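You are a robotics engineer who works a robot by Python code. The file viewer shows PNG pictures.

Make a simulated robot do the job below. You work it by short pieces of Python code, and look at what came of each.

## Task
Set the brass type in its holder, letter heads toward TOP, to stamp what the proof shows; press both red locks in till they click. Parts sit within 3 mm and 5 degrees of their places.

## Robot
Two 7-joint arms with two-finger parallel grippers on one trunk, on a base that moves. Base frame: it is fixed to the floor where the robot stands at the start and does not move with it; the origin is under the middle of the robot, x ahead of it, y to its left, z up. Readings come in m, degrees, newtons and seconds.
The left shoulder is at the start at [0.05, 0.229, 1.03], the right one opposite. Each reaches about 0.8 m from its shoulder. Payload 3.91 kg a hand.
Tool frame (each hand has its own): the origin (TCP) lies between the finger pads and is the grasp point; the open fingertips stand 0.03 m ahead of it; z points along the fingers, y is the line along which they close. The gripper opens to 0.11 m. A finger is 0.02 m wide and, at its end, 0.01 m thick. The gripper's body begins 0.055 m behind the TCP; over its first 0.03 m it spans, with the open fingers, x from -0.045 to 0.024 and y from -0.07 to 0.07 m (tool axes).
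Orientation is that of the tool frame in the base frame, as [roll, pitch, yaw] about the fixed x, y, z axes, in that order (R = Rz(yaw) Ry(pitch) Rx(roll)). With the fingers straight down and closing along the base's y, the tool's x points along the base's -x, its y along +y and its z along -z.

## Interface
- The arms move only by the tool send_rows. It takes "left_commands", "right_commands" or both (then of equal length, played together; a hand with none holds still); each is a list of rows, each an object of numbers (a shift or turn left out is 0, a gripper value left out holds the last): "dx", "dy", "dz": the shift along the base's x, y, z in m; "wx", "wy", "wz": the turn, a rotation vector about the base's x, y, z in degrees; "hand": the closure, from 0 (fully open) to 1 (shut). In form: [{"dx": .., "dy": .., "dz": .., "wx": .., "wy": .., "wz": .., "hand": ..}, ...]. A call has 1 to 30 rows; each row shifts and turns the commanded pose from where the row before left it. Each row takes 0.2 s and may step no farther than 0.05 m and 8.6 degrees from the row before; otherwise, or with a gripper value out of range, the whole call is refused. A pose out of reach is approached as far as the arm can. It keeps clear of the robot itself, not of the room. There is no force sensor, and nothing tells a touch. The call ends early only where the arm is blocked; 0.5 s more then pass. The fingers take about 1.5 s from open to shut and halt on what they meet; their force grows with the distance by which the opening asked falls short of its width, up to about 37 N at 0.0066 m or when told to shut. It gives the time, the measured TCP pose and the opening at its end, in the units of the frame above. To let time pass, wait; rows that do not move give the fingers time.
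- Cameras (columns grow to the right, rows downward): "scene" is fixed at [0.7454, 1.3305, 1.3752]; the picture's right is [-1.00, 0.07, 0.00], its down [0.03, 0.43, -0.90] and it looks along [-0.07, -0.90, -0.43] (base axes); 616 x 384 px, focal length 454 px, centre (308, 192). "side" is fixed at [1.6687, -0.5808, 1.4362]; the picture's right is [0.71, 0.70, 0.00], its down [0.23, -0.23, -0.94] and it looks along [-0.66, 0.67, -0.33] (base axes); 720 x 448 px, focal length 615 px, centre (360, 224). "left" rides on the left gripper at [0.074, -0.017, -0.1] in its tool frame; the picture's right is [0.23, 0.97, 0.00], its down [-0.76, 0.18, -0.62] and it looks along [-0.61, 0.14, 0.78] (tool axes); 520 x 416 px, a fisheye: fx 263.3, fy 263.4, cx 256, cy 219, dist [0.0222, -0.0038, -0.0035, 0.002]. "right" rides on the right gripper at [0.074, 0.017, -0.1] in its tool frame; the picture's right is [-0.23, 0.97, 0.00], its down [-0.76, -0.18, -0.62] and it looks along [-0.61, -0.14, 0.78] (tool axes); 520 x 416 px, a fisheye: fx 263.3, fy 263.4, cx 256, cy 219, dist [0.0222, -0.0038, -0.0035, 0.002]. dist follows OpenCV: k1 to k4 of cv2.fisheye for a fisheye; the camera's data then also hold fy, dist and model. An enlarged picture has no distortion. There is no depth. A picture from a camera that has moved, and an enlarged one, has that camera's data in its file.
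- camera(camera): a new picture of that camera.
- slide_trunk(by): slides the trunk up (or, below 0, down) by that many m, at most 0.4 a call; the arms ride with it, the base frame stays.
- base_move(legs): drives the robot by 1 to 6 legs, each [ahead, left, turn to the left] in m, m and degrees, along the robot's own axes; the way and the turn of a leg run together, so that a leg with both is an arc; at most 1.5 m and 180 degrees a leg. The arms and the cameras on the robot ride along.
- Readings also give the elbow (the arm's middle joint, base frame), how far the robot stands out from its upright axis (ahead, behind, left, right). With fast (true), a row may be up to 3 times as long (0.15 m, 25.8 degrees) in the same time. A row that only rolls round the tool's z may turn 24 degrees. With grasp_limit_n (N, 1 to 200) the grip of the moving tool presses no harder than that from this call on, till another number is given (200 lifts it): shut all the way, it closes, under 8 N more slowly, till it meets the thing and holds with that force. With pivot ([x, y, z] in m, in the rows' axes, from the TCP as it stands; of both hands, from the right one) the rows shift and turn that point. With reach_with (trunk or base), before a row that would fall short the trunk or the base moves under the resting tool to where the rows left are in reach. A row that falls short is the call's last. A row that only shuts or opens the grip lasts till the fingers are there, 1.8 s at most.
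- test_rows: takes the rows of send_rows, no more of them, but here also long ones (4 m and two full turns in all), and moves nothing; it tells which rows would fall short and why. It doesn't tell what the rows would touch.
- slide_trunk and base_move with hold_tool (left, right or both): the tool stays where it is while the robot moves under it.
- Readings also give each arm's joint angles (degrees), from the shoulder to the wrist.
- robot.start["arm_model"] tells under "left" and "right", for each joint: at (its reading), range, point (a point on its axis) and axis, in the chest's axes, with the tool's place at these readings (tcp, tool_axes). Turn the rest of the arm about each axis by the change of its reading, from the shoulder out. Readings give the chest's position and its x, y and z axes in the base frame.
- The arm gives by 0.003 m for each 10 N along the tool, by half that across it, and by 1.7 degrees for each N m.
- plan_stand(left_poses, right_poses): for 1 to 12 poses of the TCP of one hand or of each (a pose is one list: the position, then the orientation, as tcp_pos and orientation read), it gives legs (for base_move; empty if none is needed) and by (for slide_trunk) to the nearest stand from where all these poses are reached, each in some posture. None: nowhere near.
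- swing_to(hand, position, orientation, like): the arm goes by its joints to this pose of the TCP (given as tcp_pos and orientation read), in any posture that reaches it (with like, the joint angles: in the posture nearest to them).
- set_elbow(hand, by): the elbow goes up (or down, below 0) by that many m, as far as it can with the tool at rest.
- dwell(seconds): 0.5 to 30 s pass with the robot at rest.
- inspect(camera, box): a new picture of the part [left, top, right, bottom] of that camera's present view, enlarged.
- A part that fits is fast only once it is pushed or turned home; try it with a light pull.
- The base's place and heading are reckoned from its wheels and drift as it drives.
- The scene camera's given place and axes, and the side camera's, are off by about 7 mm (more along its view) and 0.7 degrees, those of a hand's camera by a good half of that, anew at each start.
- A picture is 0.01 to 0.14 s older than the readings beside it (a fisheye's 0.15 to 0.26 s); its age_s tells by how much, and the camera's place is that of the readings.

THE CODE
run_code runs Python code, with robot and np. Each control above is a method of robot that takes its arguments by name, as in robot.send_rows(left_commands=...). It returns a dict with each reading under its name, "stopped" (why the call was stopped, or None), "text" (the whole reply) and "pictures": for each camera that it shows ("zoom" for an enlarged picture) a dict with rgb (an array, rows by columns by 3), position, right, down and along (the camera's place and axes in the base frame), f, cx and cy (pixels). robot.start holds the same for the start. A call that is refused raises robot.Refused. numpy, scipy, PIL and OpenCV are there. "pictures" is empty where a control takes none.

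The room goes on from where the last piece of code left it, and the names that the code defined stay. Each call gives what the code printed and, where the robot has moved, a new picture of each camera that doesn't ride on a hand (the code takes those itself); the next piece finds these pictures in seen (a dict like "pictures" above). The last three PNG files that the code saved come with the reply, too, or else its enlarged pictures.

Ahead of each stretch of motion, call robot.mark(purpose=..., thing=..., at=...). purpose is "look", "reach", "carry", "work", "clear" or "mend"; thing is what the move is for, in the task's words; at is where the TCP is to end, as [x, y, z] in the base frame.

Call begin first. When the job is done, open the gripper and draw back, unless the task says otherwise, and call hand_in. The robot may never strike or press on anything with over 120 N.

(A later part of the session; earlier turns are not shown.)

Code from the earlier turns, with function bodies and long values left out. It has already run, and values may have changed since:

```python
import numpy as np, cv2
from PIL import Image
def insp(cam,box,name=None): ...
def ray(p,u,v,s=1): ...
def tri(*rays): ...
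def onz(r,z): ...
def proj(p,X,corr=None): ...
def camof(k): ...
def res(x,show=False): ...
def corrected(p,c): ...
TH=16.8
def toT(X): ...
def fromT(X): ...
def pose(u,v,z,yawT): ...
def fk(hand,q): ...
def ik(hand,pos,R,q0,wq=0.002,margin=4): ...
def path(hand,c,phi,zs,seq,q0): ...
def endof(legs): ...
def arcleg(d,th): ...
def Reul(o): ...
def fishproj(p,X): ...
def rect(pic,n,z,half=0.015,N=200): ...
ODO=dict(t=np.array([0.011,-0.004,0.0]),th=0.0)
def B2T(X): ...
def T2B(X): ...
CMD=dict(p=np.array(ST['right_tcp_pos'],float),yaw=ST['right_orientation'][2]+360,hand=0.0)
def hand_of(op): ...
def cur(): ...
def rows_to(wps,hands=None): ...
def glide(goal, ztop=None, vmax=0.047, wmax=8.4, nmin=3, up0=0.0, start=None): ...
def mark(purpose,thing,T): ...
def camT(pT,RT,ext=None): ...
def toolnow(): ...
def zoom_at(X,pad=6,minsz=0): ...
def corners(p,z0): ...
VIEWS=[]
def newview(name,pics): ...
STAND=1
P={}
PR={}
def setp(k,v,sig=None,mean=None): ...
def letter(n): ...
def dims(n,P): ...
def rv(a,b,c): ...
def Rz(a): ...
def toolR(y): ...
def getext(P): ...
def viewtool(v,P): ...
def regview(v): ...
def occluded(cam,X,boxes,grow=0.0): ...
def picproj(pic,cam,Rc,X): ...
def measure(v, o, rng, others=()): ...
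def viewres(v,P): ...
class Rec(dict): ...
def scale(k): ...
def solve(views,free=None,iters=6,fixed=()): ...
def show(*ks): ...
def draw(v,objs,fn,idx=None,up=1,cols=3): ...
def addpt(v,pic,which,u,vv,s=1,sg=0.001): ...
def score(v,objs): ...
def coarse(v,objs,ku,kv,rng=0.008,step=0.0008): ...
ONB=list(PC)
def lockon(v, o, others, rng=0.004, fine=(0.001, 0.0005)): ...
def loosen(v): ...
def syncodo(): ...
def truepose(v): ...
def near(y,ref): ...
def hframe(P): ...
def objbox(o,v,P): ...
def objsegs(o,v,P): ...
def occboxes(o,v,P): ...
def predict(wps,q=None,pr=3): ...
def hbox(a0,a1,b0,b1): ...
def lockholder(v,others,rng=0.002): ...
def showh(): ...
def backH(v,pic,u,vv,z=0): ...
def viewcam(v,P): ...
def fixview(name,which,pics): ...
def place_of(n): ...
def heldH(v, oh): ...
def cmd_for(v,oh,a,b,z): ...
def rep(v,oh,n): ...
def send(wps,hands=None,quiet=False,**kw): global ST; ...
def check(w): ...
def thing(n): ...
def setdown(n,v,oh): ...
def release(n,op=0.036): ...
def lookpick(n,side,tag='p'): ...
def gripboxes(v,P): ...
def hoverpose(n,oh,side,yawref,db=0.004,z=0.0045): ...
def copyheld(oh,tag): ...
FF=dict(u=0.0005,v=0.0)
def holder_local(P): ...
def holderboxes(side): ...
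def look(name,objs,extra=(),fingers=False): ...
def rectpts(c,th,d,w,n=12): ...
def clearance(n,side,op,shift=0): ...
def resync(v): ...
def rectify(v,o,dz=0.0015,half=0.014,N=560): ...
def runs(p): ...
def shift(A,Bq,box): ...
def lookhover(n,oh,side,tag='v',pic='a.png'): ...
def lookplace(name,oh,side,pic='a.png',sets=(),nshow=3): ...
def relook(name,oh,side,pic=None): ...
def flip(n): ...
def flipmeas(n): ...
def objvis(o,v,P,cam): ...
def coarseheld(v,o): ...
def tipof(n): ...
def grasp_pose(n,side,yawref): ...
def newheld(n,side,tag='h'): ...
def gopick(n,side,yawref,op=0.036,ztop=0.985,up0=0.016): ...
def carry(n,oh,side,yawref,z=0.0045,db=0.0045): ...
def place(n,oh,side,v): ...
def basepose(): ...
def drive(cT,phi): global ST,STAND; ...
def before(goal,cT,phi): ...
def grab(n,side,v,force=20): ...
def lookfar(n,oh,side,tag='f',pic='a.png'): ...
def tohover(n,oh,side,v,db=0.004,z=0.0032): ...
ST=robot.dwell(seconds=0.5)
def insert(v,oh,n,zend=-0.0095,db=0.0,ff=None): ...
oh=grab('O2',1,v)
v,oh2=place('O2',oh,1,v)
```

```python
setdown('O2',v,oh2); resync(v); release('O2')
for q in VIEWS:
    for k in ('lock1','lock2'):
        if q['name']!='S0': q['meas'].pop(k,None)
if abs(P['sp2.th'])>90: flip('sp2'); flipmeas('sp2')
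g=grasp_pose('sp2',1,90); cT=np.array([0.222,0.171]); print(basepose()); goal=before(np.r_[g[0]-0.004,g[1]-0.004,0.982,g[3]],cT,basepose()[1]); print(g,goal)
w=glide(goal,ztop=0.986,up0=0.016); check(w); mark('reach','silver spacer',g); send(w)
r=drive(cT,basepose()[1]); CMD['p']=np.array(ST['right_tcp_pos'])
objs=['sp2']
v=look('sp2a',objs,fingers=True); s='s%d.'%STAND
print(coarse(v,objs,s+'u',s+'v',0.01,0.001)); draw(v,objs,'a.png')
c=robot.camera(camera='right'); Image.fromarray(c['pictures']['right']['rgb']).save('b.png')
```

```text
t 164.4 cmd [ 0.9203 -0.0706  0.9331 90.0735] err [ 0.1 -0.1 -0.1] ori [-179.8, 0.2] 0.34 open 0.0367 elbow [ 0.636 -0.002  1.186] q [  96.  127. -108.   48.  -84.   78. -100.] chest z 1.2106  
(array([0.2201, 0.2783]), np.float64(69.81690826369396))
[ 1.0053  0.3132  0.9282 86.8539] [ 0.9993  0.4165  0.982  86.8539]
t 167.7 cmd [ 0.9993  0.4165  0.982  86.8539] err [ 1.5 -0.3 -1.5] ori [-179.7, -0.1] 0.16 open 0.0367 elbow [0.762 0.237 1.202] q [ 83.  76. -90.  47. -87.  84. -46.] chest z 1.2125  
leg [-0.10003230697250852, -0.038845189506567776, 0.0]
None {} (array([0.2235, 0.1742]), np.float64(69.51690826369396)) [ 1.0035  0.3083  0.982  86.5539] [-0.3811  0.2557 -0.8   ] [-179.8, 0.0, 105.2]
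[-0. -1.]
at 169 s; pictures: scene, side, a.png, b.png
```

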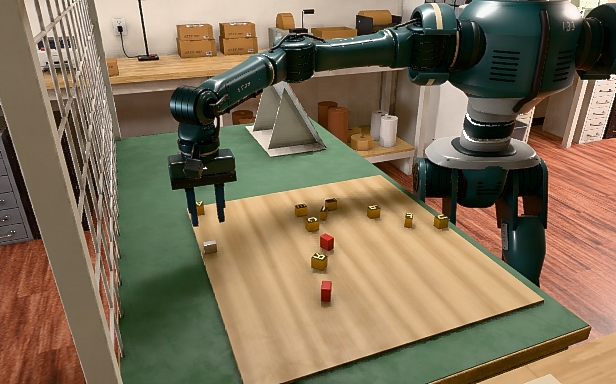

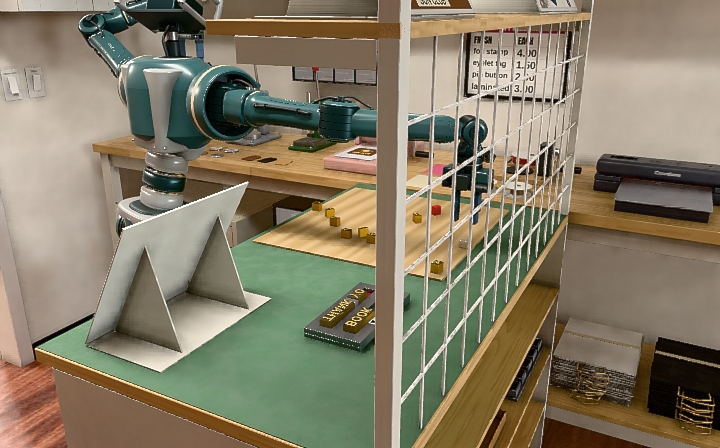

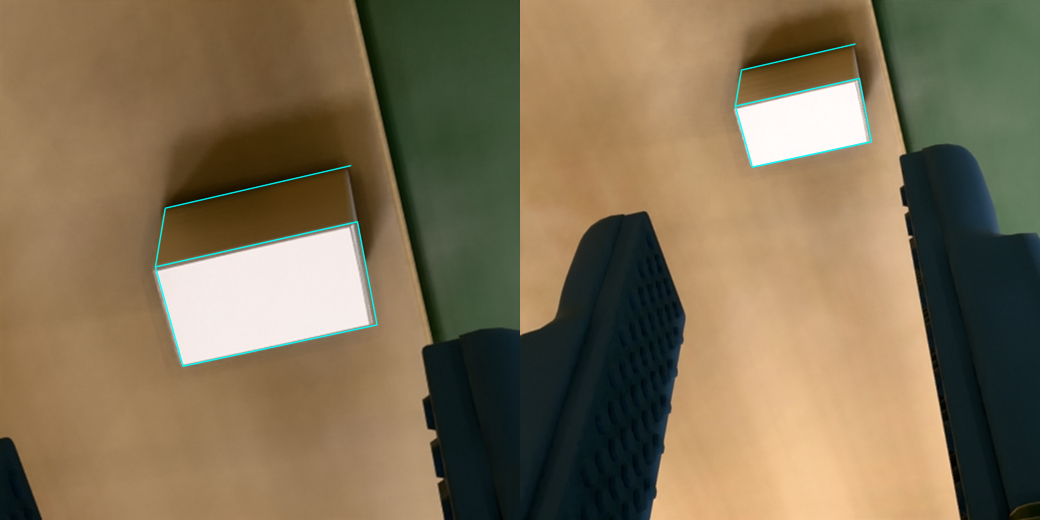

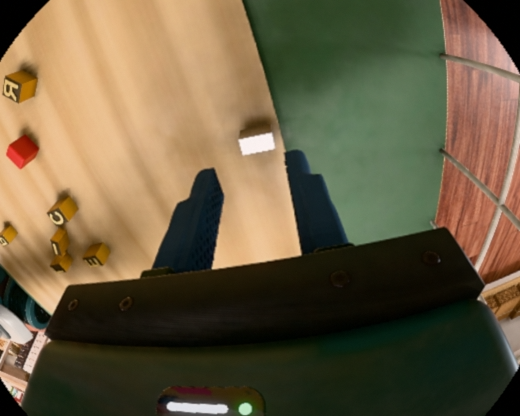

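```python
syncodo()
for o in ('R','C','E'): v['pics'].append(zoom_at(objsegs(o,v,P).reshape(-1,3),pad=10,minsz=40))
for o in ('sp2','R','C','E'): lockon(v,o,ONB,rng=0.003)
print(solve(VIEWS,iters=10)[-1]); syncodo(); resync(v); show(s+'u',s+'v',s+'th','wsp','hs'); print(cur(),basepose(),grasp_pose('sp2',1,90))
draw(v,['sp2','R','C','E'],'p.png',idx=[0,2,3])
oh=grab('sp2',1,v); carry('sp2',oh,1,90,db=0.008,z=0.019); v=lookfar('sp2',oh,1)
```

```text
0.27
s3.u -1.63(1.94)  s3.v 4.95(5.34)  s3.th -1.21(0.31)  wsp 12.52(0.04)  hs 19.69(0.11)
[ 1.0021  0.3087  0.9818 86.5282] (array([0.2229, 0.1739]), np.float64(69.4912967503905)) [ 1.0046  0.3135  0.9281 87.049 ]
t 171.8 cmd [ 1.0046  0.3135  0.9281 86.3943] err [-0.8 -0.2 -0.1] ori [-179.8, 0.0] 0.9 open 0.0228 elbow [0.763 0.145 1.181] q [ 75.  72. -90.  41. -82.  77. -49.] chest z 1.2135  
t 174.7 cmd [ 0.968  -0.1055  0.9604 90.3721] err [ 0.1  0.6 -0.2] ori [-179.6, -0.1] 0.82 open 0.0228 elbow [ 0.678 -0.079  1.212] q [  87.  118. -106.   48.  -76.   77.  -93.] chest z 1.2135  
coarse [-0.15  0.4 ] fit 0.32 {'sp2@h': 54, 'holder': 203}
sp2 off its place: across 0.55 along 8.53, bottom over the top 17.90 mm, turn 0.91, tilt [0.26 0.02]  true-cmd [-0.48  0.95 -0.67  0.75]
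sp2@h.u -5.53(0.19)  sp2@h.v 0.07(0.08)  sp2@h.z 33.04(0.31)  sp2@h.rx 0.03(0.18)  sp2@h.ry -0.01(0.17)  sp2@h.rz -0.04(0.18)
s3.u -0.85(1.11)  s3.v 2.94(2.79)  s3.th -1.10(0.18)
at 175 s; pictures: scene, side, p.png, a.png
```

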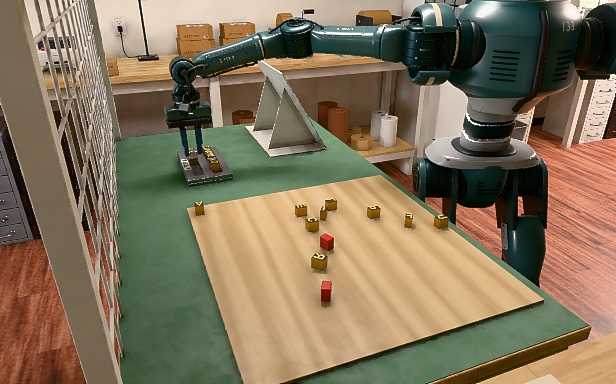

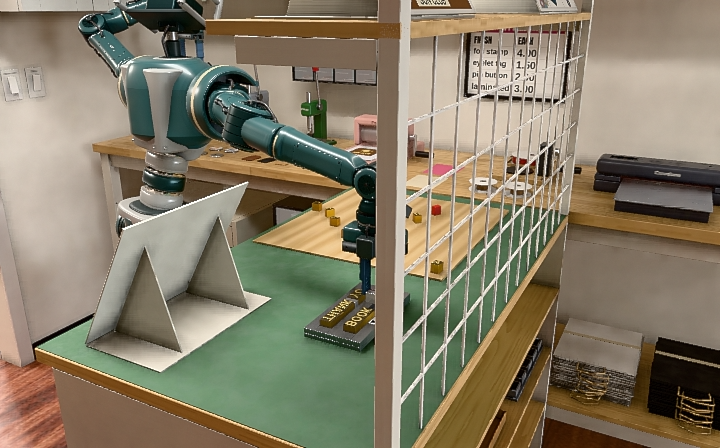

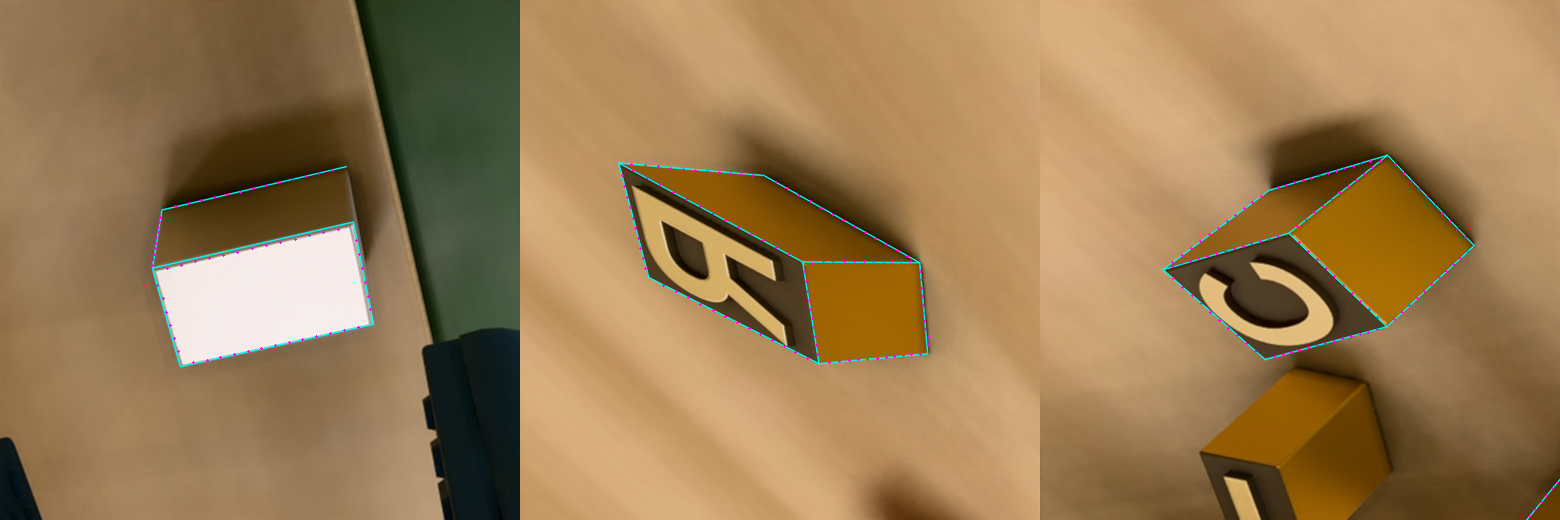

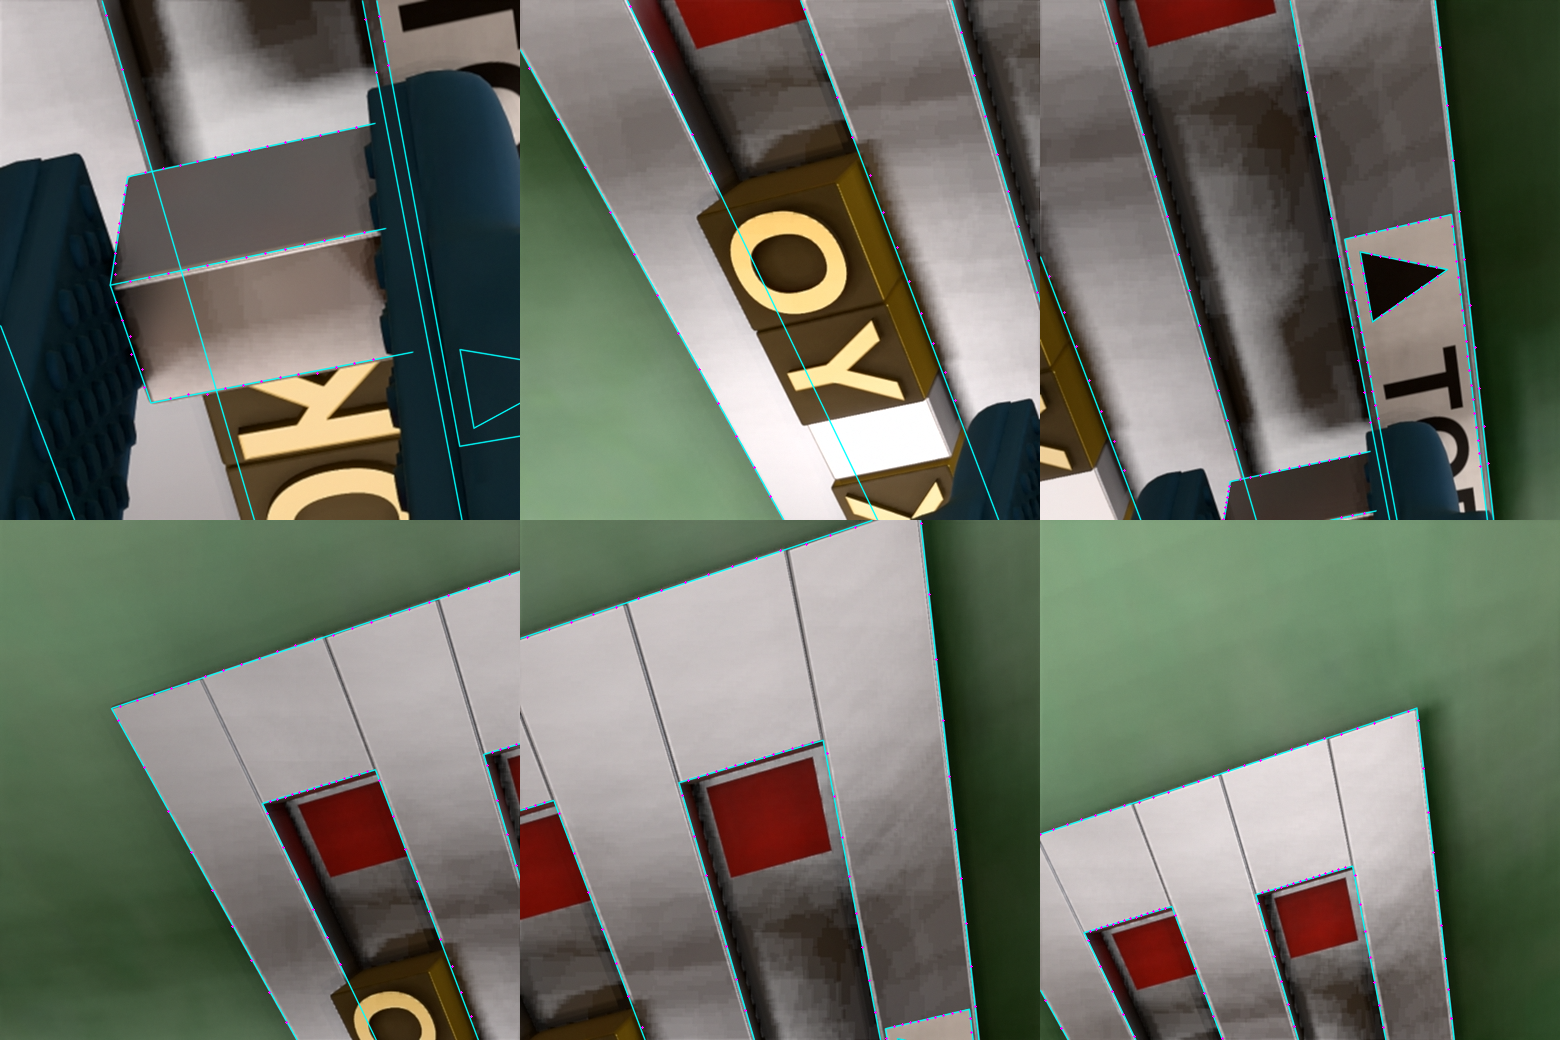

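```python
def resync(v):
    t=truepose(v); CMD['p']=T2B(t[:3]); CMD['yaw']=t[3]+TH-ODO['th']; v['cmd']['p']=CMD['p'].copy(); v['cmd']['yaw']=CMD['yaw']
def tohover(n,oh,side,v,db=0.004,z=0.0032):
    a,b=place_of(n); w=glide(cmd_for(v,oh,a,b+db,z)); send(w+[w[-1]]); return relook(n+'u',oh,side)
FF['v']=0.0001
resync(v); v=tohover('sp2',oh,1,v); v,oh2=place('sp2',oh,1,v)
```

```text
t 175.7 cmd [ 0.968  -0.1093  0.945  90.3273] err [ 0.9 -0.2  1.3] ori [-179.7, 0.0] 0.17 open 0.0228 elbow [ 0.679 -0.078  1.207] q [  90.  117. -110.   46.  -75.   76.  -93.] chest z 1.2135  
fit 0.35 sp2 off its place: across -0.86 along 3.70, bottom over the top 3.43 mm, turn 0.12, tilt [0.34 0.07]  true-cmd [-0.73 -0.26  0.23  0.12]
t 176.2 cmd [ 0.969  -0.1104  0.944  90.2045] err [ 2.  -1.6  2.4] ori [-179.7, 0.0] -0.11 open 0.0228 elbow [ 0.682 -0.074  1.207] q [  90.  117. -111.   46.  -75.   76.  -93.] chest z 1.2135  
fit 0.95 sp2 off its place: across 2.68 along 3.30, bottom over the top 5.38 mm, turn -0.00, tilt [0.14 0.19]  true-cmd [1.7  0.54 3.19 0.12]
Traceback (most recent call last):
  File "code66", line 7, in <module>
    resync(v); v=tohover('sp2',oh,1,v); v,oh2=place('sp2',oh,1,v)
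                                              ~~~~~^^^^^^^^^^^^^^
  File "code52", line 8, in place
    if abs(heldH(v,oh)[0][0]-a)>0.001: raise RuntimeError('still off')
                                       ^^^^^^^^^^^^^^^^^^^^^^^^^^^^^^^
RuntimeError: still off
at 176 s; pictures: scene, side, 587_zoom.png, 588_zoom.png, 589_zoom.png
```

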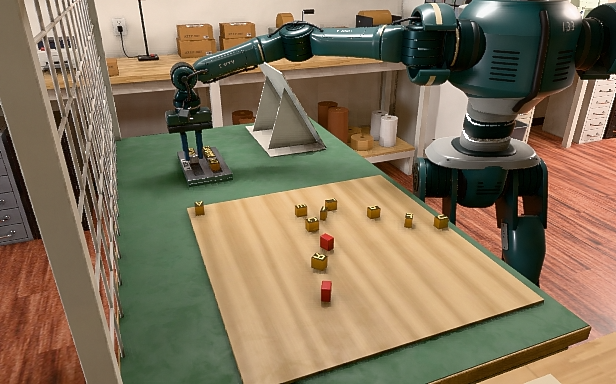

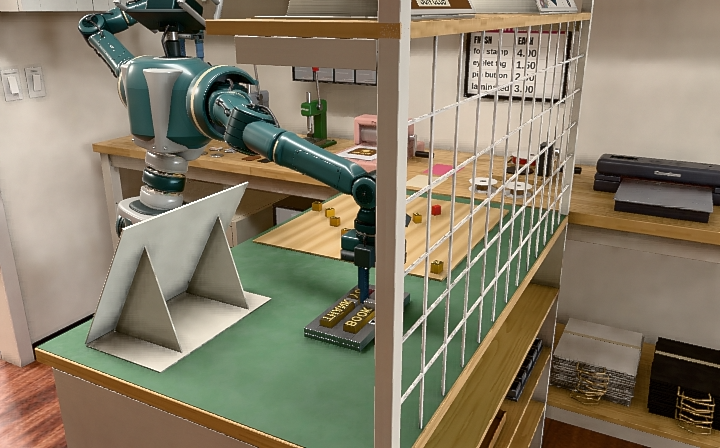

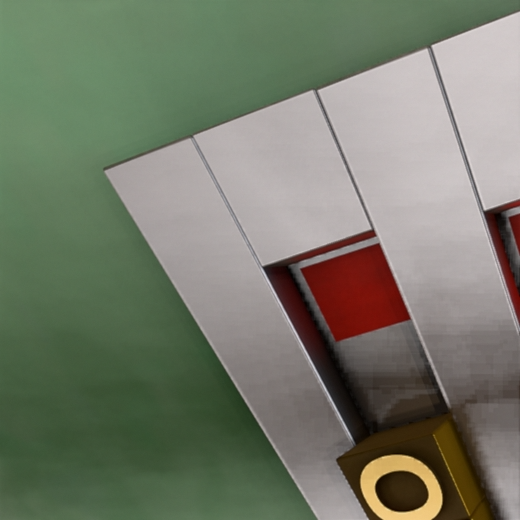

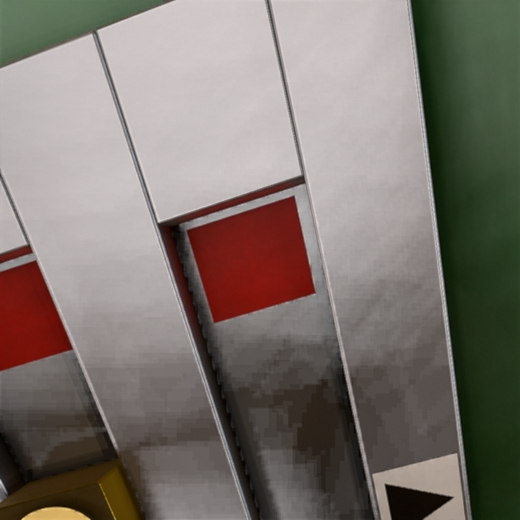

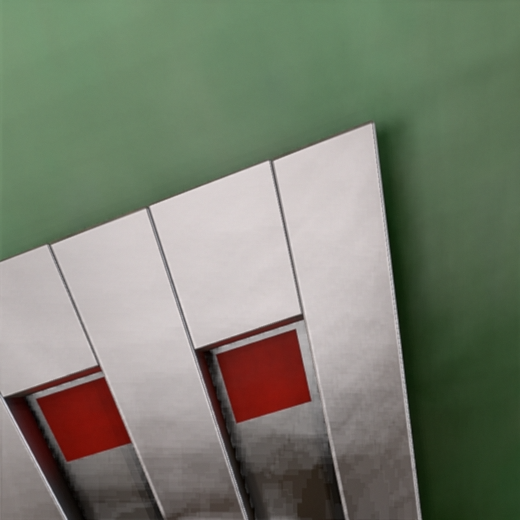

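```python
def lockholder(v,others,rng=0.002):
    nm=v['name']+'.'; ks=[nm+a for a in('x','y','z','rx','ry','rz')]; m=v['meas']; pts=v['pts']; v['pts']=[]; keeppr={k:PR[k] for k in ks}
    for k in ks: P[k]=0.
    d=B2T(v['cmd']['p'])-viewtool(v,P)[0]; res_=[]
    for k in ks[:3]: PR[k]=(0,0.003)
    for x0 in (d,np.zeros(3),d+[0,0,0.0015],d-[0,0,0.0015]):
        for k in ks: P[k]=0.
        for k,x in zip(ks,x0): P[k]=x
        v['meas']={}
        coarse(v,['holder'],ks[0],ks[1],max(rng,0.002),0.0005 if rng<0.004 else 0.001)
        for g in (0.0012,0.0009,0.0006):
            measure(v,'holder',g,others); solve([v],free=lambda k:k in ks,iters=4)
        measure(v,'holder',0.0006,others); r=viewres(v,P); res_.append((float(np.exp(-(r/0.5)**2).sum()),{k:P[k] for k in ks},v['meas']['holder'],float(np.median(np.abs(r)))))
        if res_[-1][3]<0.3 and len(res_)>=2: break
    best=max(res_,key=lambda t:t[0]); P.update(best[1]); PR.update(keeppr); m['holder']=best[2]; v['meas']=m; v['pts']=pts; v['q']=best[3]
    if best[3]>0.5: raise RuntimeError('poor holder fit')
VIEWS.pop(); v=relook('sp2w2',oh,1); draw(v,['holder',oh],'a.png',idx=[0,3,4])
```

```text
fit 0.32 sp2 off its place: across -0.56 along 3.81, bottom over the top 2.67 mm, turn 0.08, tilt [0.29 0.06]  true-cmd [-1.44  0.93  0.49  0.21]
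at 176 s; pictures: a.png
```

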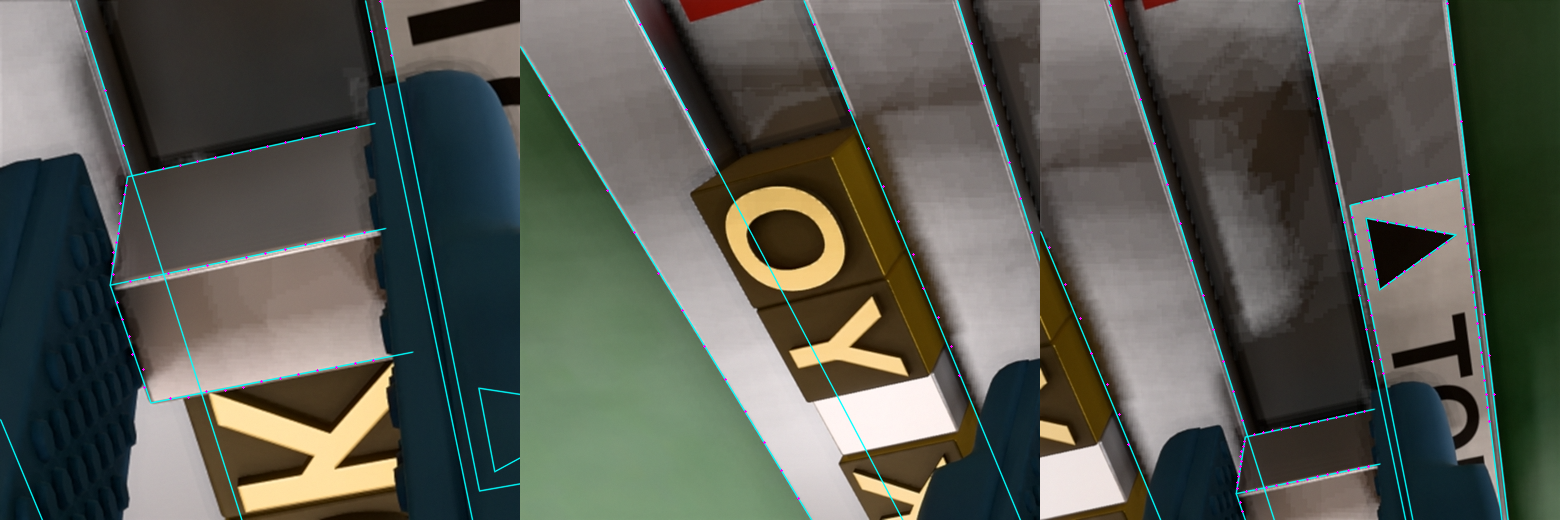

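```python
def place(n,oh,side,v):
    a,b=place_of(n); now,t=heldH(v,oh); ff=None
    if abs(now[0]-a)>0.003 or abs(now[3])>1.5 or np.abs(t).max()>1.2 or now[2]<0.0012 or not 0.0008<now[1]-b<0.008: raise RuntimeError('check the hover')
    if abs(now[0]-a)>0.0008:
        e=now[1]-b; aa=now[0]+(a-now[0])*0.9; z=min(0.0024,now[2]-0.0003); w=cmd_for(v,oh,aa+0.0002,b+e*0.7,z)
        send([w,w,w]); v=relook(n+'w',oh,side); ff=0.0001
        if abs(heldH(v,oh)[0][0]-a)>0.001: raise RuntimeError('still off')
    insert(v,oh,n,ff=ff); oh2=copyheld(oh,'h2'); v=lookplace(n+'x',oh2,side,pic='b.png'); return v,oh2
ST=robot.dwell(seconds=0.5); v=relook('sp2w3',oh,1); FF['u']=0.0002; v,oh2=place('sp2',oh,1,v)
```

```text
fit 0.35 sp2 off its place: across -0.01 along 2.78, bottom over the top 2.51 mm, turn -0.38, tilt [0.26 0.07]  true-cmd [-0.86 -0.08  0.33 -0.26]
t 178.3 cmd [ 0.9692 -0.113   0.932  90.5848] err [ 0.5 -0.4  0.3] ori [-179.8, 0.1] 0.01 open 0.0228 elbow [ 0.684 -0.07   1.198] q [  92.  116. -114.   44.  -74.   74.  -95.] chest z 1.2135  
fit 0.37 sp2 off its place: across 0.44 along -0.07, bottom over the top -8.70 mm, turn 0.23, tilt [0.17 0.13]  true-cmd [-0.72 -0.23  1.11 -0.11]
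sp2@h2.u -5.51(0.17)  sp2@h2.v 0.07(0.08)  sp2@h2.z 33.02(0.34)  sp2@h2.rx -0.01(0.18)  sp2@h2.ry -0.01(0.13)  sp2@h2.rz -0.12(0.18)
at 178 s; pictures: scene, side, b.png
```

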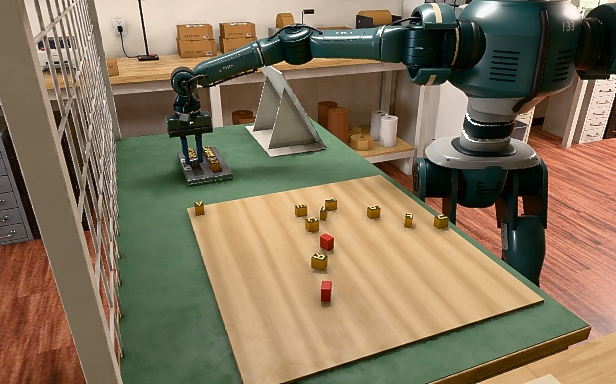

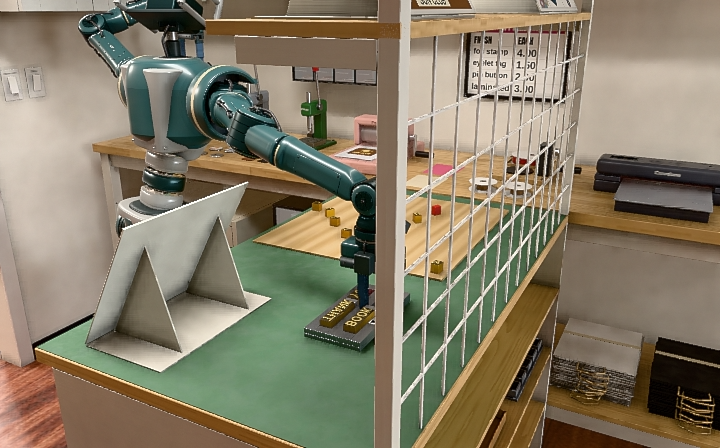

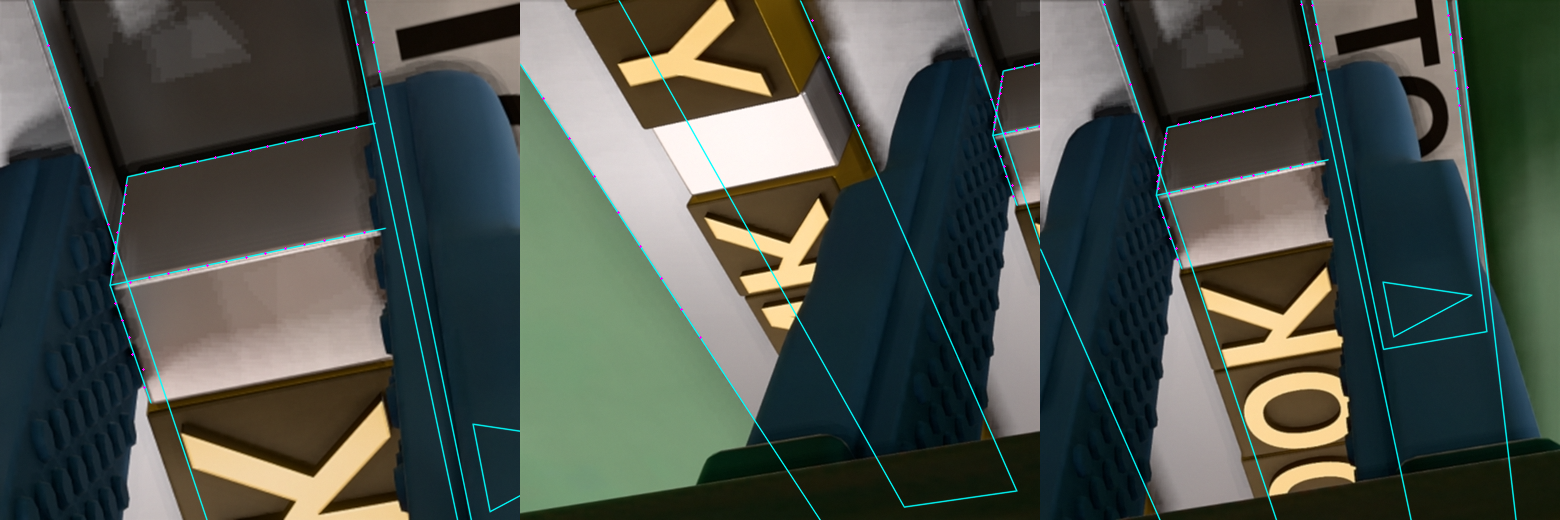

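```python
setdown('sp2',v,oh2); resync(v)
g=grasp_pose('F',1,-40); w=glide(g+[0,0,0.024,0],ztop=0.985,up0=0.016); print(len(w)); q=predict(w,pr=4)
if q[6]<167:
    release('sp2'); v=gopick('F',1,-40)
```

```text
18
[ 0.968 -0.113  0.947 90.477] [  89.  117. -110.   46.  -75.   75.  -94.] 0.0 [ 0.6783 -0.0786  1.2081]
[ 0.885 -0.006  0.985 61.522] [ 76. 132. -96.  91. -81.  73. -34.] 0.0 [ 0.6202 -0.122   1.2585]
[ 0.789  0.117  0.985 28.374] [ 71. 131. -91. 121. -87.  71.  31.] 0.0 [ 0.6258 -0.1152  1.2738]
[ 0.693  0.241  0.985 -4.773] [ 71. 112. -85. 137. -94.  76. 100.] 0.0 [ 0.6997 -0.0512  1.2473]
[  0.604   0.354   0.964 -35.399] [  71.   80.  -84.  135. -101.   84.  161.] 0.0 [0.7628 0.1017 1.1909]
[  0.6     0.36    0.953 -36.828] [  70.   78.  -85.  134. -103.   83.  164.] 0.0 [0.7632 0.1109 1.1855]
t 178.9 cmd [ 0.9685 -0.1133  0.9331 90.477 ] err [ 1.1 -0.3 -0.9] ori [-179.8, 0.0] 0.12 open 0.0363 elbow [ 0.684 -0.07   1.198] q [  92.  116. -114.   44.  -74.   74.  -95.] chest z 1.2135  
t 182.9 cmd [  0.6      0.3598   0.9527 -36.8285] err [ 1.3 -2.4 -1. ] ori [-179.9, 0.1] 0.13 open 0.0363 elbow [0.763 0.107 1.187] q [  67.   78.  -82.  134. -104.   83.  163.] chest z 1.2136  
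fit 0.3 ['F', 'P'] pts 66 grasp-true [ -1.41  -0.42 -24.2   -0.08] true-cmd [ 1.57 -1.33  0.1   0.39]
wF 15.22(0.03)  d 23.77(0.02)  h 21.48(0.04)  zb 885.55(0.25)  ex -6.70(0.15)  ey 1.39(0.09)  ez 3.75(0.23)  erx 0.31(0.02)  ery 0.43(0.02)  erz 0.18(0.05)
at 183 s; pictures: scene, side, p.png
```

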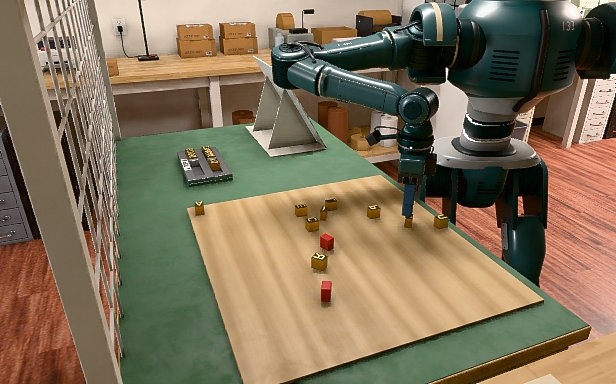

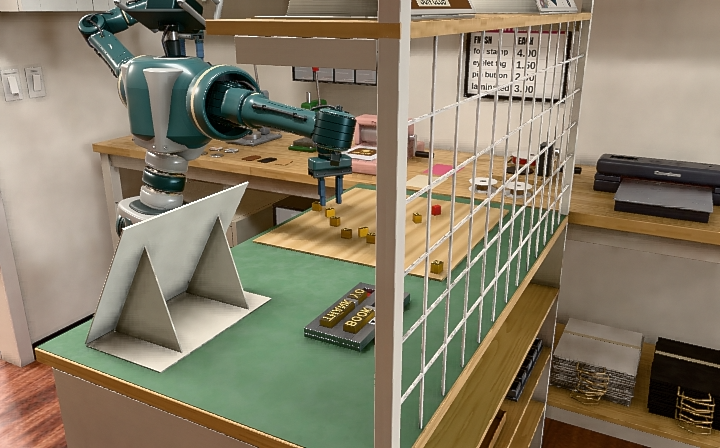

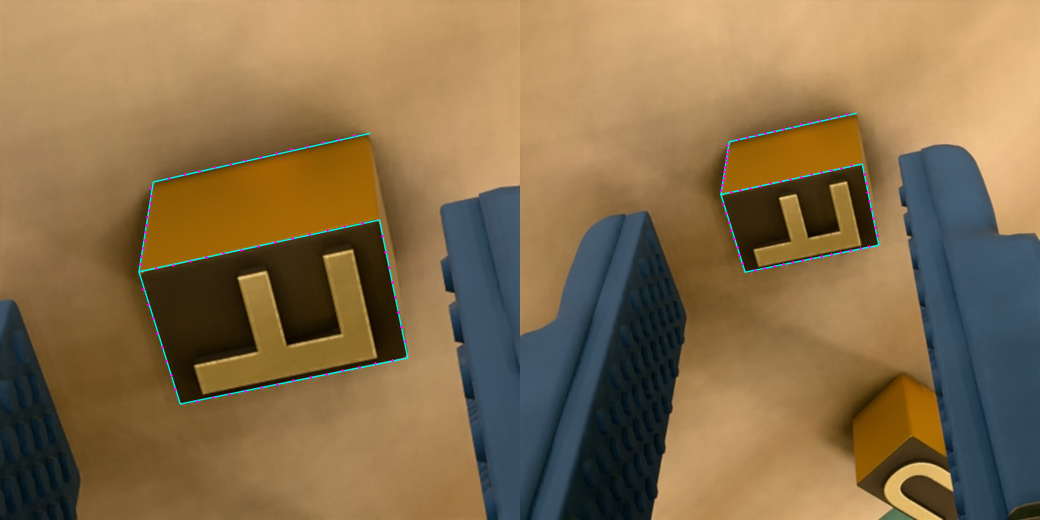

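```python
def elbow_ok(w):
    q=np.array(ST['right_joint angles'],float); C=np.array(ST['chest position']); A=np.array(ST['chest axes']).T; dm=9
    for x in w:
        q,e=ik('right',A.T@(T2B(x[:3])-C),A.T@toolR(x[3]+TH-ODO['th']),q); pts=fk('right',q)[2]
        for X in np.r_[np.linspace(pts[1],pts[3],8),np.linspace(pts[3],pts[5],8)]:
            X=B2T(A@X+C); dm=min(dm,np.linalg.norm([X[0]-0.706,max(0,X[1]+0.126),X[2]-1.118]))
    print('arm axis to proof top %.3f'%dm,np.round(q))
    if dm<0.085: raise RuntimeError('arm near the proof')
_check=check
def check(w): _check(w); elbow_ok(w)
oh=grab('F',1,v); carry('F',oh,1,90,db=0.005); v=lookhover('F',oh,1); v,oh2=place('F',oh,1,v)
```

```text
arm axis to proof top 0.251 [  64.   77.  -84.  133. -108.   80.  164.]
t 184.9 cmd [  0.6      0.3598   0.9285 -36.6631] err [ 0.6  0.4 -0.8] ori [-179.8, 0.0] -0.18 open 0.0232 elbow [0.761 0.113 1.178] q [  64.   77.  -84.  133. -108.   80.  164.] chest z 1.2136  
arm axis to proof top 0.094 [  89.  118. -109.   50.  -77.   75.  -90.]
t 189.0 cmd [ 0.9679 -0.0958  0.9464 90.3584] err [-1.2 -1.8 -1.7] ori [-179.9, -0.1] -0.2 open 0.0232 elbow [ 0.675 -0.075  1.214] q [  88.  117. -110.   49.  -75.   74.  -90.] chest z 1.2157  
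coarse [ 0.3 -0.4] fit 0.26 {'F@h': 43, 'holder': 178}
F off its place: across -1.06 along 4.70, bottom over the top 3.29 mm, turn -0.46, tilt [-0.05 -0.38]  true-cmd [-1.09 -0.8  -1.37 -0.54]
F@h.u -3.76(0.22)  F@h.v -0.02(0.10)  F@h.z 32.07(0.42)  F@h.rx 0.03(0.17)  F@h.ry 0.22(0.13)  F@h.rz -0.09(0.17)
t 189.7 cmd [ 0.9691 -0.0971  0.9455 90.8181] err [-1.7 -0.5 -2. ] ori [-180.0, -0.2] -0.46 open 0.0232 elbow [ 0.678 -0.075  1.212] q [  89.  117. -111.   49.  -75.   74.  -91.] chest z 1.2157  
fit 0.29 F off its place: across -0.04 along 3.38, bottom over the top 1.52 mm, turn 0.17, tilt [ 0.11 -0.28]  true-cmd [-1.15 -0.63 -2.26 -0.37]
t 191.5 cmd [ 0.9693 -0.1004  0.9345 90.647 ] err [-1.5 -0.5 -1.2] ori [-180.0, -0.2] -0.19 open 0.0232 elbow [ 0.679 -0.072  1.205] q [  91.  116. -114.   47.  -74.   73.  -92.] chest z 1.2157  
fit 0.31 F off its place: across 0.16 along 0.00, bottom over the top -8.68 mm, turn 0.34, tilt [ 0.06 -0.23]  true-cmd [-1.14 -0.72 -1.43 -0.05]
F@h2.u -3.76(0.16)  F@h2.v -0.02(0.08)  F@h2.z 32.07(0.34)  F@h2.rx 0.03(0.17)  F@h2.ry 0.19(0.12)  F@h2.rz -0.11(0.17)
at 192 s; pictures: scene, side, a.png, b.png
```

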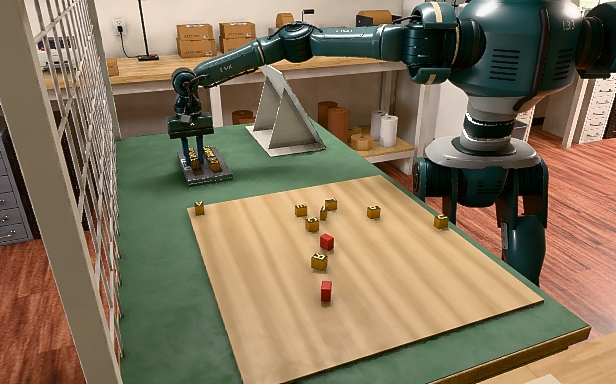

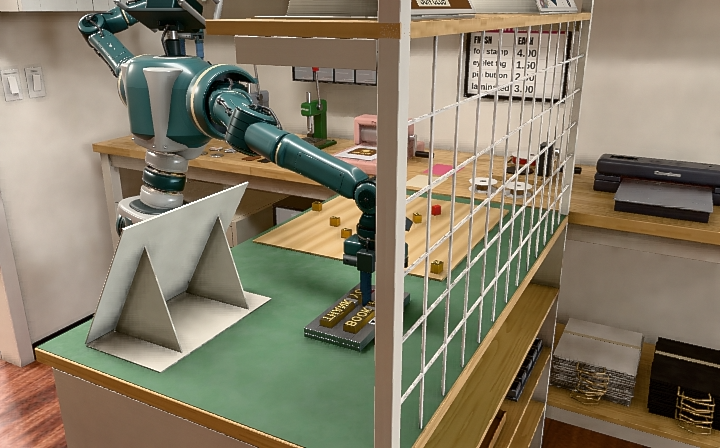

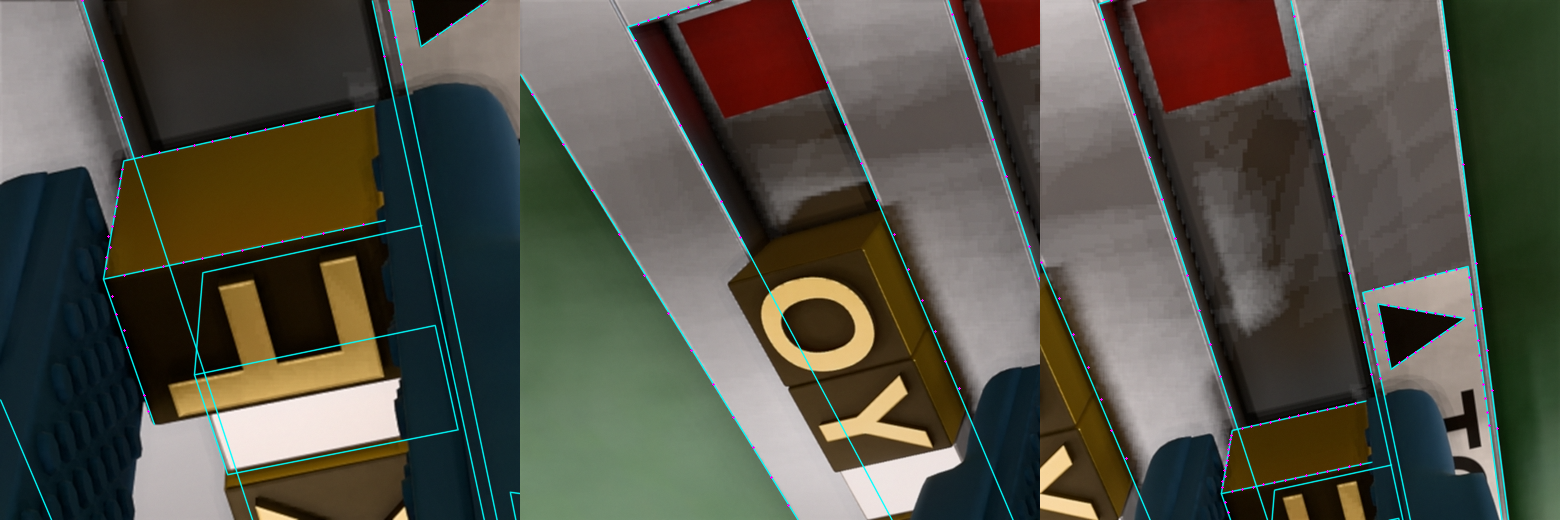

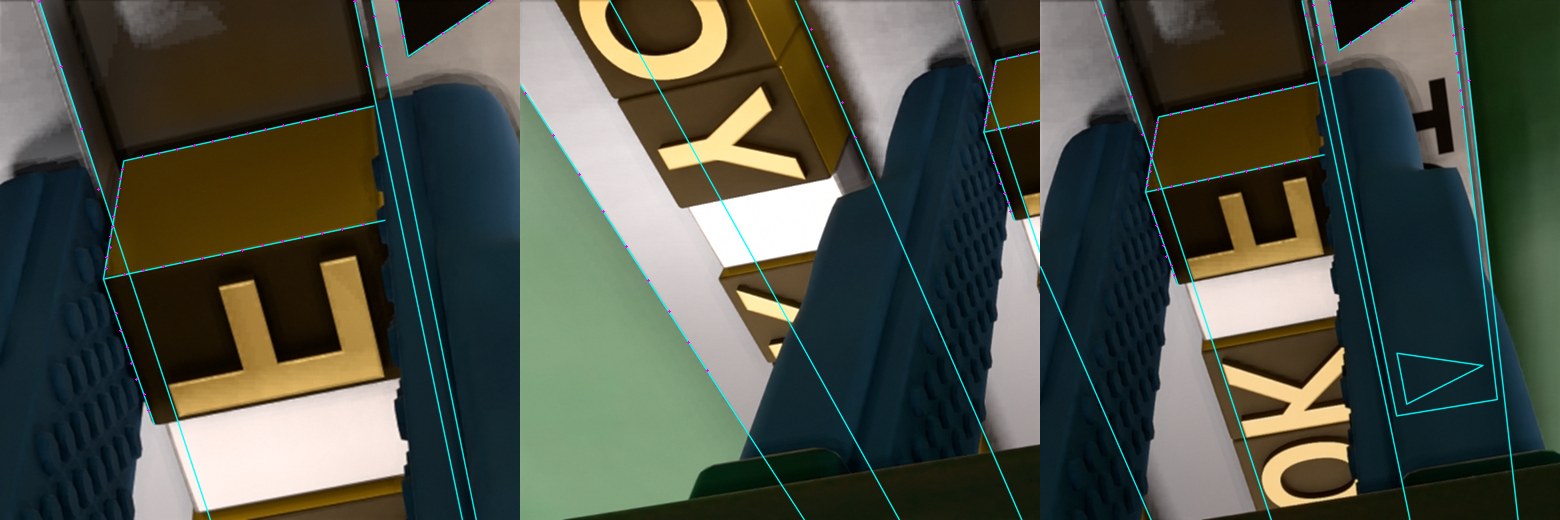

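```python
def insert(v,oh,n,zend=-0.01,db=0.0,ff=None):
    a,b=place_of(n); b+=db+FF['v']; now,_=heldH(v,oh); e=now[1]-b; ff=FF['u'] if ff is None else ff
    st=[(0.95,max(now[2]*0.6,min(now[2],0.0012)),0.5),(0.85,0.0005,0.7),(0.55,-0.0025,0.9),(0.1,-0.005,1),(0,-0.007,1),(0,zend,1),(0,zend,1)]
    return send([cmd_for(v,oh,a+ff*g,b+e*f,z) for f,z,g in st])
setdown('F',v,oh2); resync(v); release('F'); v=gopick('A2',1,170)
```

```text
t 192.1 cmd [ 0.9681 -0.1011  0.9331 90.5979] err [-0.3  0.5  0.4] ori [-179.9, -0.1] -0.64 open 0.0363 elbow [ 0.679 -0.072  1.204] q [  91.  116. -114.   47.  -74.   73.  -92.] chest z 1.2157  
arm axis to proof top 0.096 [  82.   98. -100.   61.  -80.   75. -141.]
t 195.1 cmd [  0.9937   0.144    0.9525 172.0679] err [ 1.2  1.6 -0.1] ori [-179.7, -0.1] -0.31 open 0.0363 elbow [0.738 0.015 1.215] q [  80.   98.  -98.   61.  -80.   75. -140.] chest z 1.2157  
fit 0.31 ['A2'] pts 70 grasp-true [ -0.32   1.14 -24.55   1.49] true-cmd [ 1.32  1.09  0.51 -0.33]
wA 18.85(0.04)  d 23.77(0.02)  h 21.48(0.04)  zb 885.50(0.25)  ex -6.70(0.14)  ey 1.39(0.09)  ez 3.76(0.23)  erx 0.30(0.02)  ery 0.43(0.02)  erz 0.18(0.05)
at 195 s; pictures: scene, side, p.png
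```

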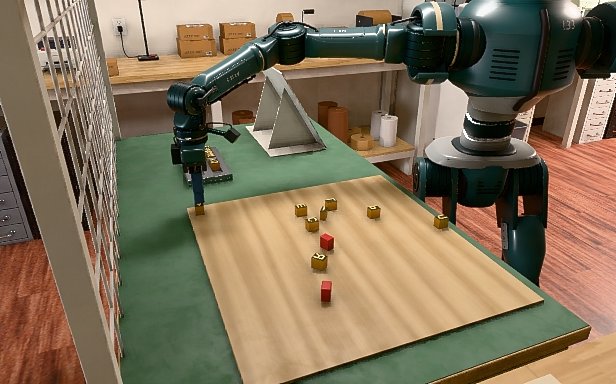

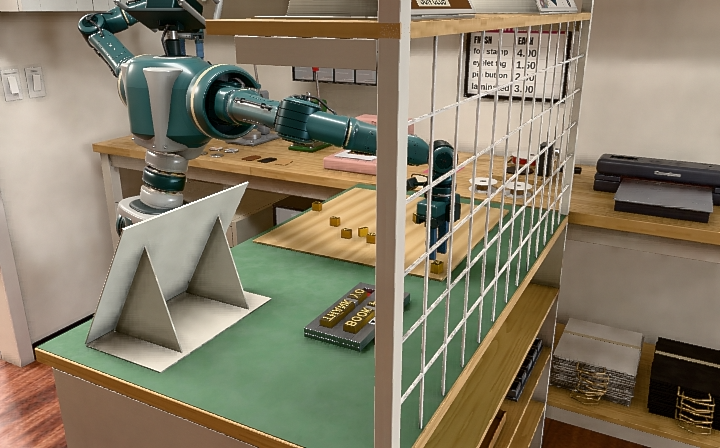

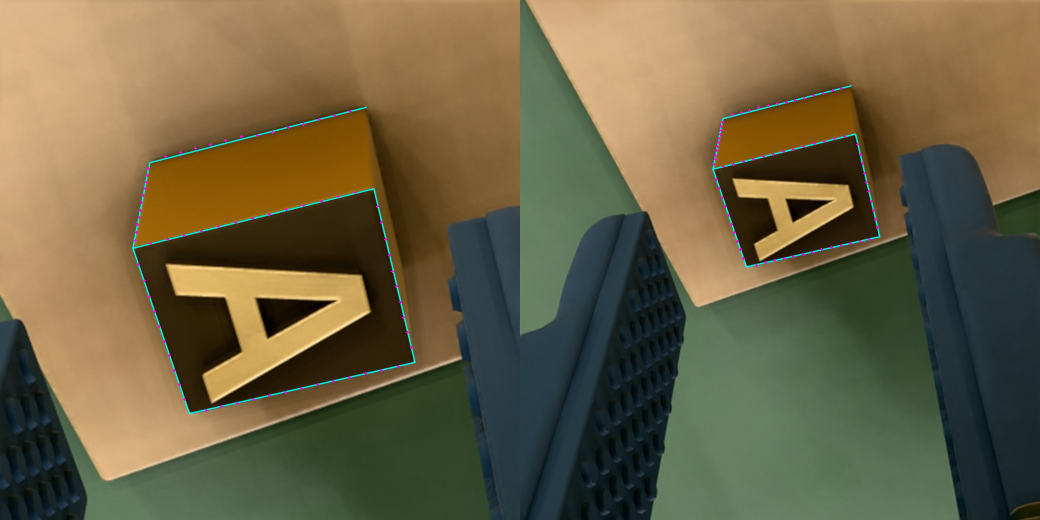

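```python
oh=grab('A2',1,v); carry('A2',oh,1,90,db=0.005); v=lookhover('A2',oh,1); v,oh2=place('A2',oh,1,v)
```

```text
arm axis to proof top 0.173 [  78.   96. -102.   59.  -76.   70. -143.]
t 197.0 cmd [  0.9947   0.1458   0.9285 173.2054] err [-1.9 -0.5 -0.5] ori [-179.8, -0.2] -0.07 open 0.0234 elbow [0.738 0.02  1.215] q [  78.   96. -102.   60.  -76.   71. -143.] chest z 1.2157  
arm axis to proof top 0.104 [  85.  117. -109.   53.  -73.   73.  -88.]
t 200.2 cmd [ 0.9676 -0.0805  0.9464 90.34  ] err [-1.3 -2.5 -0.6] ori [-179.9, -0.1] -0.11 open 0.0235 elbow [ 0.678 -0.078  1.217] q [  87.  118. -109.   53.  -76.   74.  -87.] chest z 1.2146  
coarse [-1.05  0.4 ] fit 0.25 {'A2@h': 47, 'holder': 138}
A2 off its place: across -1.49 along 2.68, bottom over the top 2.97 mm, turn -0.08, tilt [ 0.09 -0.06]  true-cmd [-1.56 -1.49 -1.44  0.02]
A2@h.u -3.07(0.22)  A2@h.v 0.06(0.10)  A2@h.z 32.33(0.42)  A2@h.rx 0.06(0.17)  A2@h.ry -0.06(0.13)  A2@h.rz 0.10(0.17)
t 200.8 cmd [ 0.9692 -0.0813  0.9458 90.4219] err [-2.1  0.2  0.2] ori [180.0, -0.1] -0.09 open 0.0235 elbow [ 0.679 -0.075  1.213] q [  88.  117. -109.   52.  -75.   74.  -88.] chest z 1.2146  
fit 0.3 A2 off its place: across 0.21 along 2.12, bottom over the top 2.74 mm, turn -0.15, tilt [ 0.18 -0.06]  true-cmd [-1.33 -1.25 -1.11 -0.12]
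t 202.3 cmd [ 0.9691 -0.0833  0.9331 90.568 ] err [-1.3 -1.2  0.6] ori [-179.9, -0.1] -0.23 open 0.0235 elbow [ 0.678 -0.077  1.208] q [  89.  116. -112.   51.  -74.   73.  -89.] chest z 1.2146  
fit 0.31 A2 off its place: across -0.34 along 0.71, bottom over the top -7.33 mm, turn -0.13, tilt [ 0.2  -0.06]  true-cmd [-1.75 -0.71  1.48 -0.22]
A2@h2.u -3.02(0.16)  A2@h2.v 0.04(0.08)  A2@h2.z 32.25(0.35)  A2@h2.rx 0.08(0.19)  A2@h2.ry -0.10(0.12)  A2@h2.rz 0.13(0.17)
at 202 s; pictures: scene, side, a.png, b.png
```

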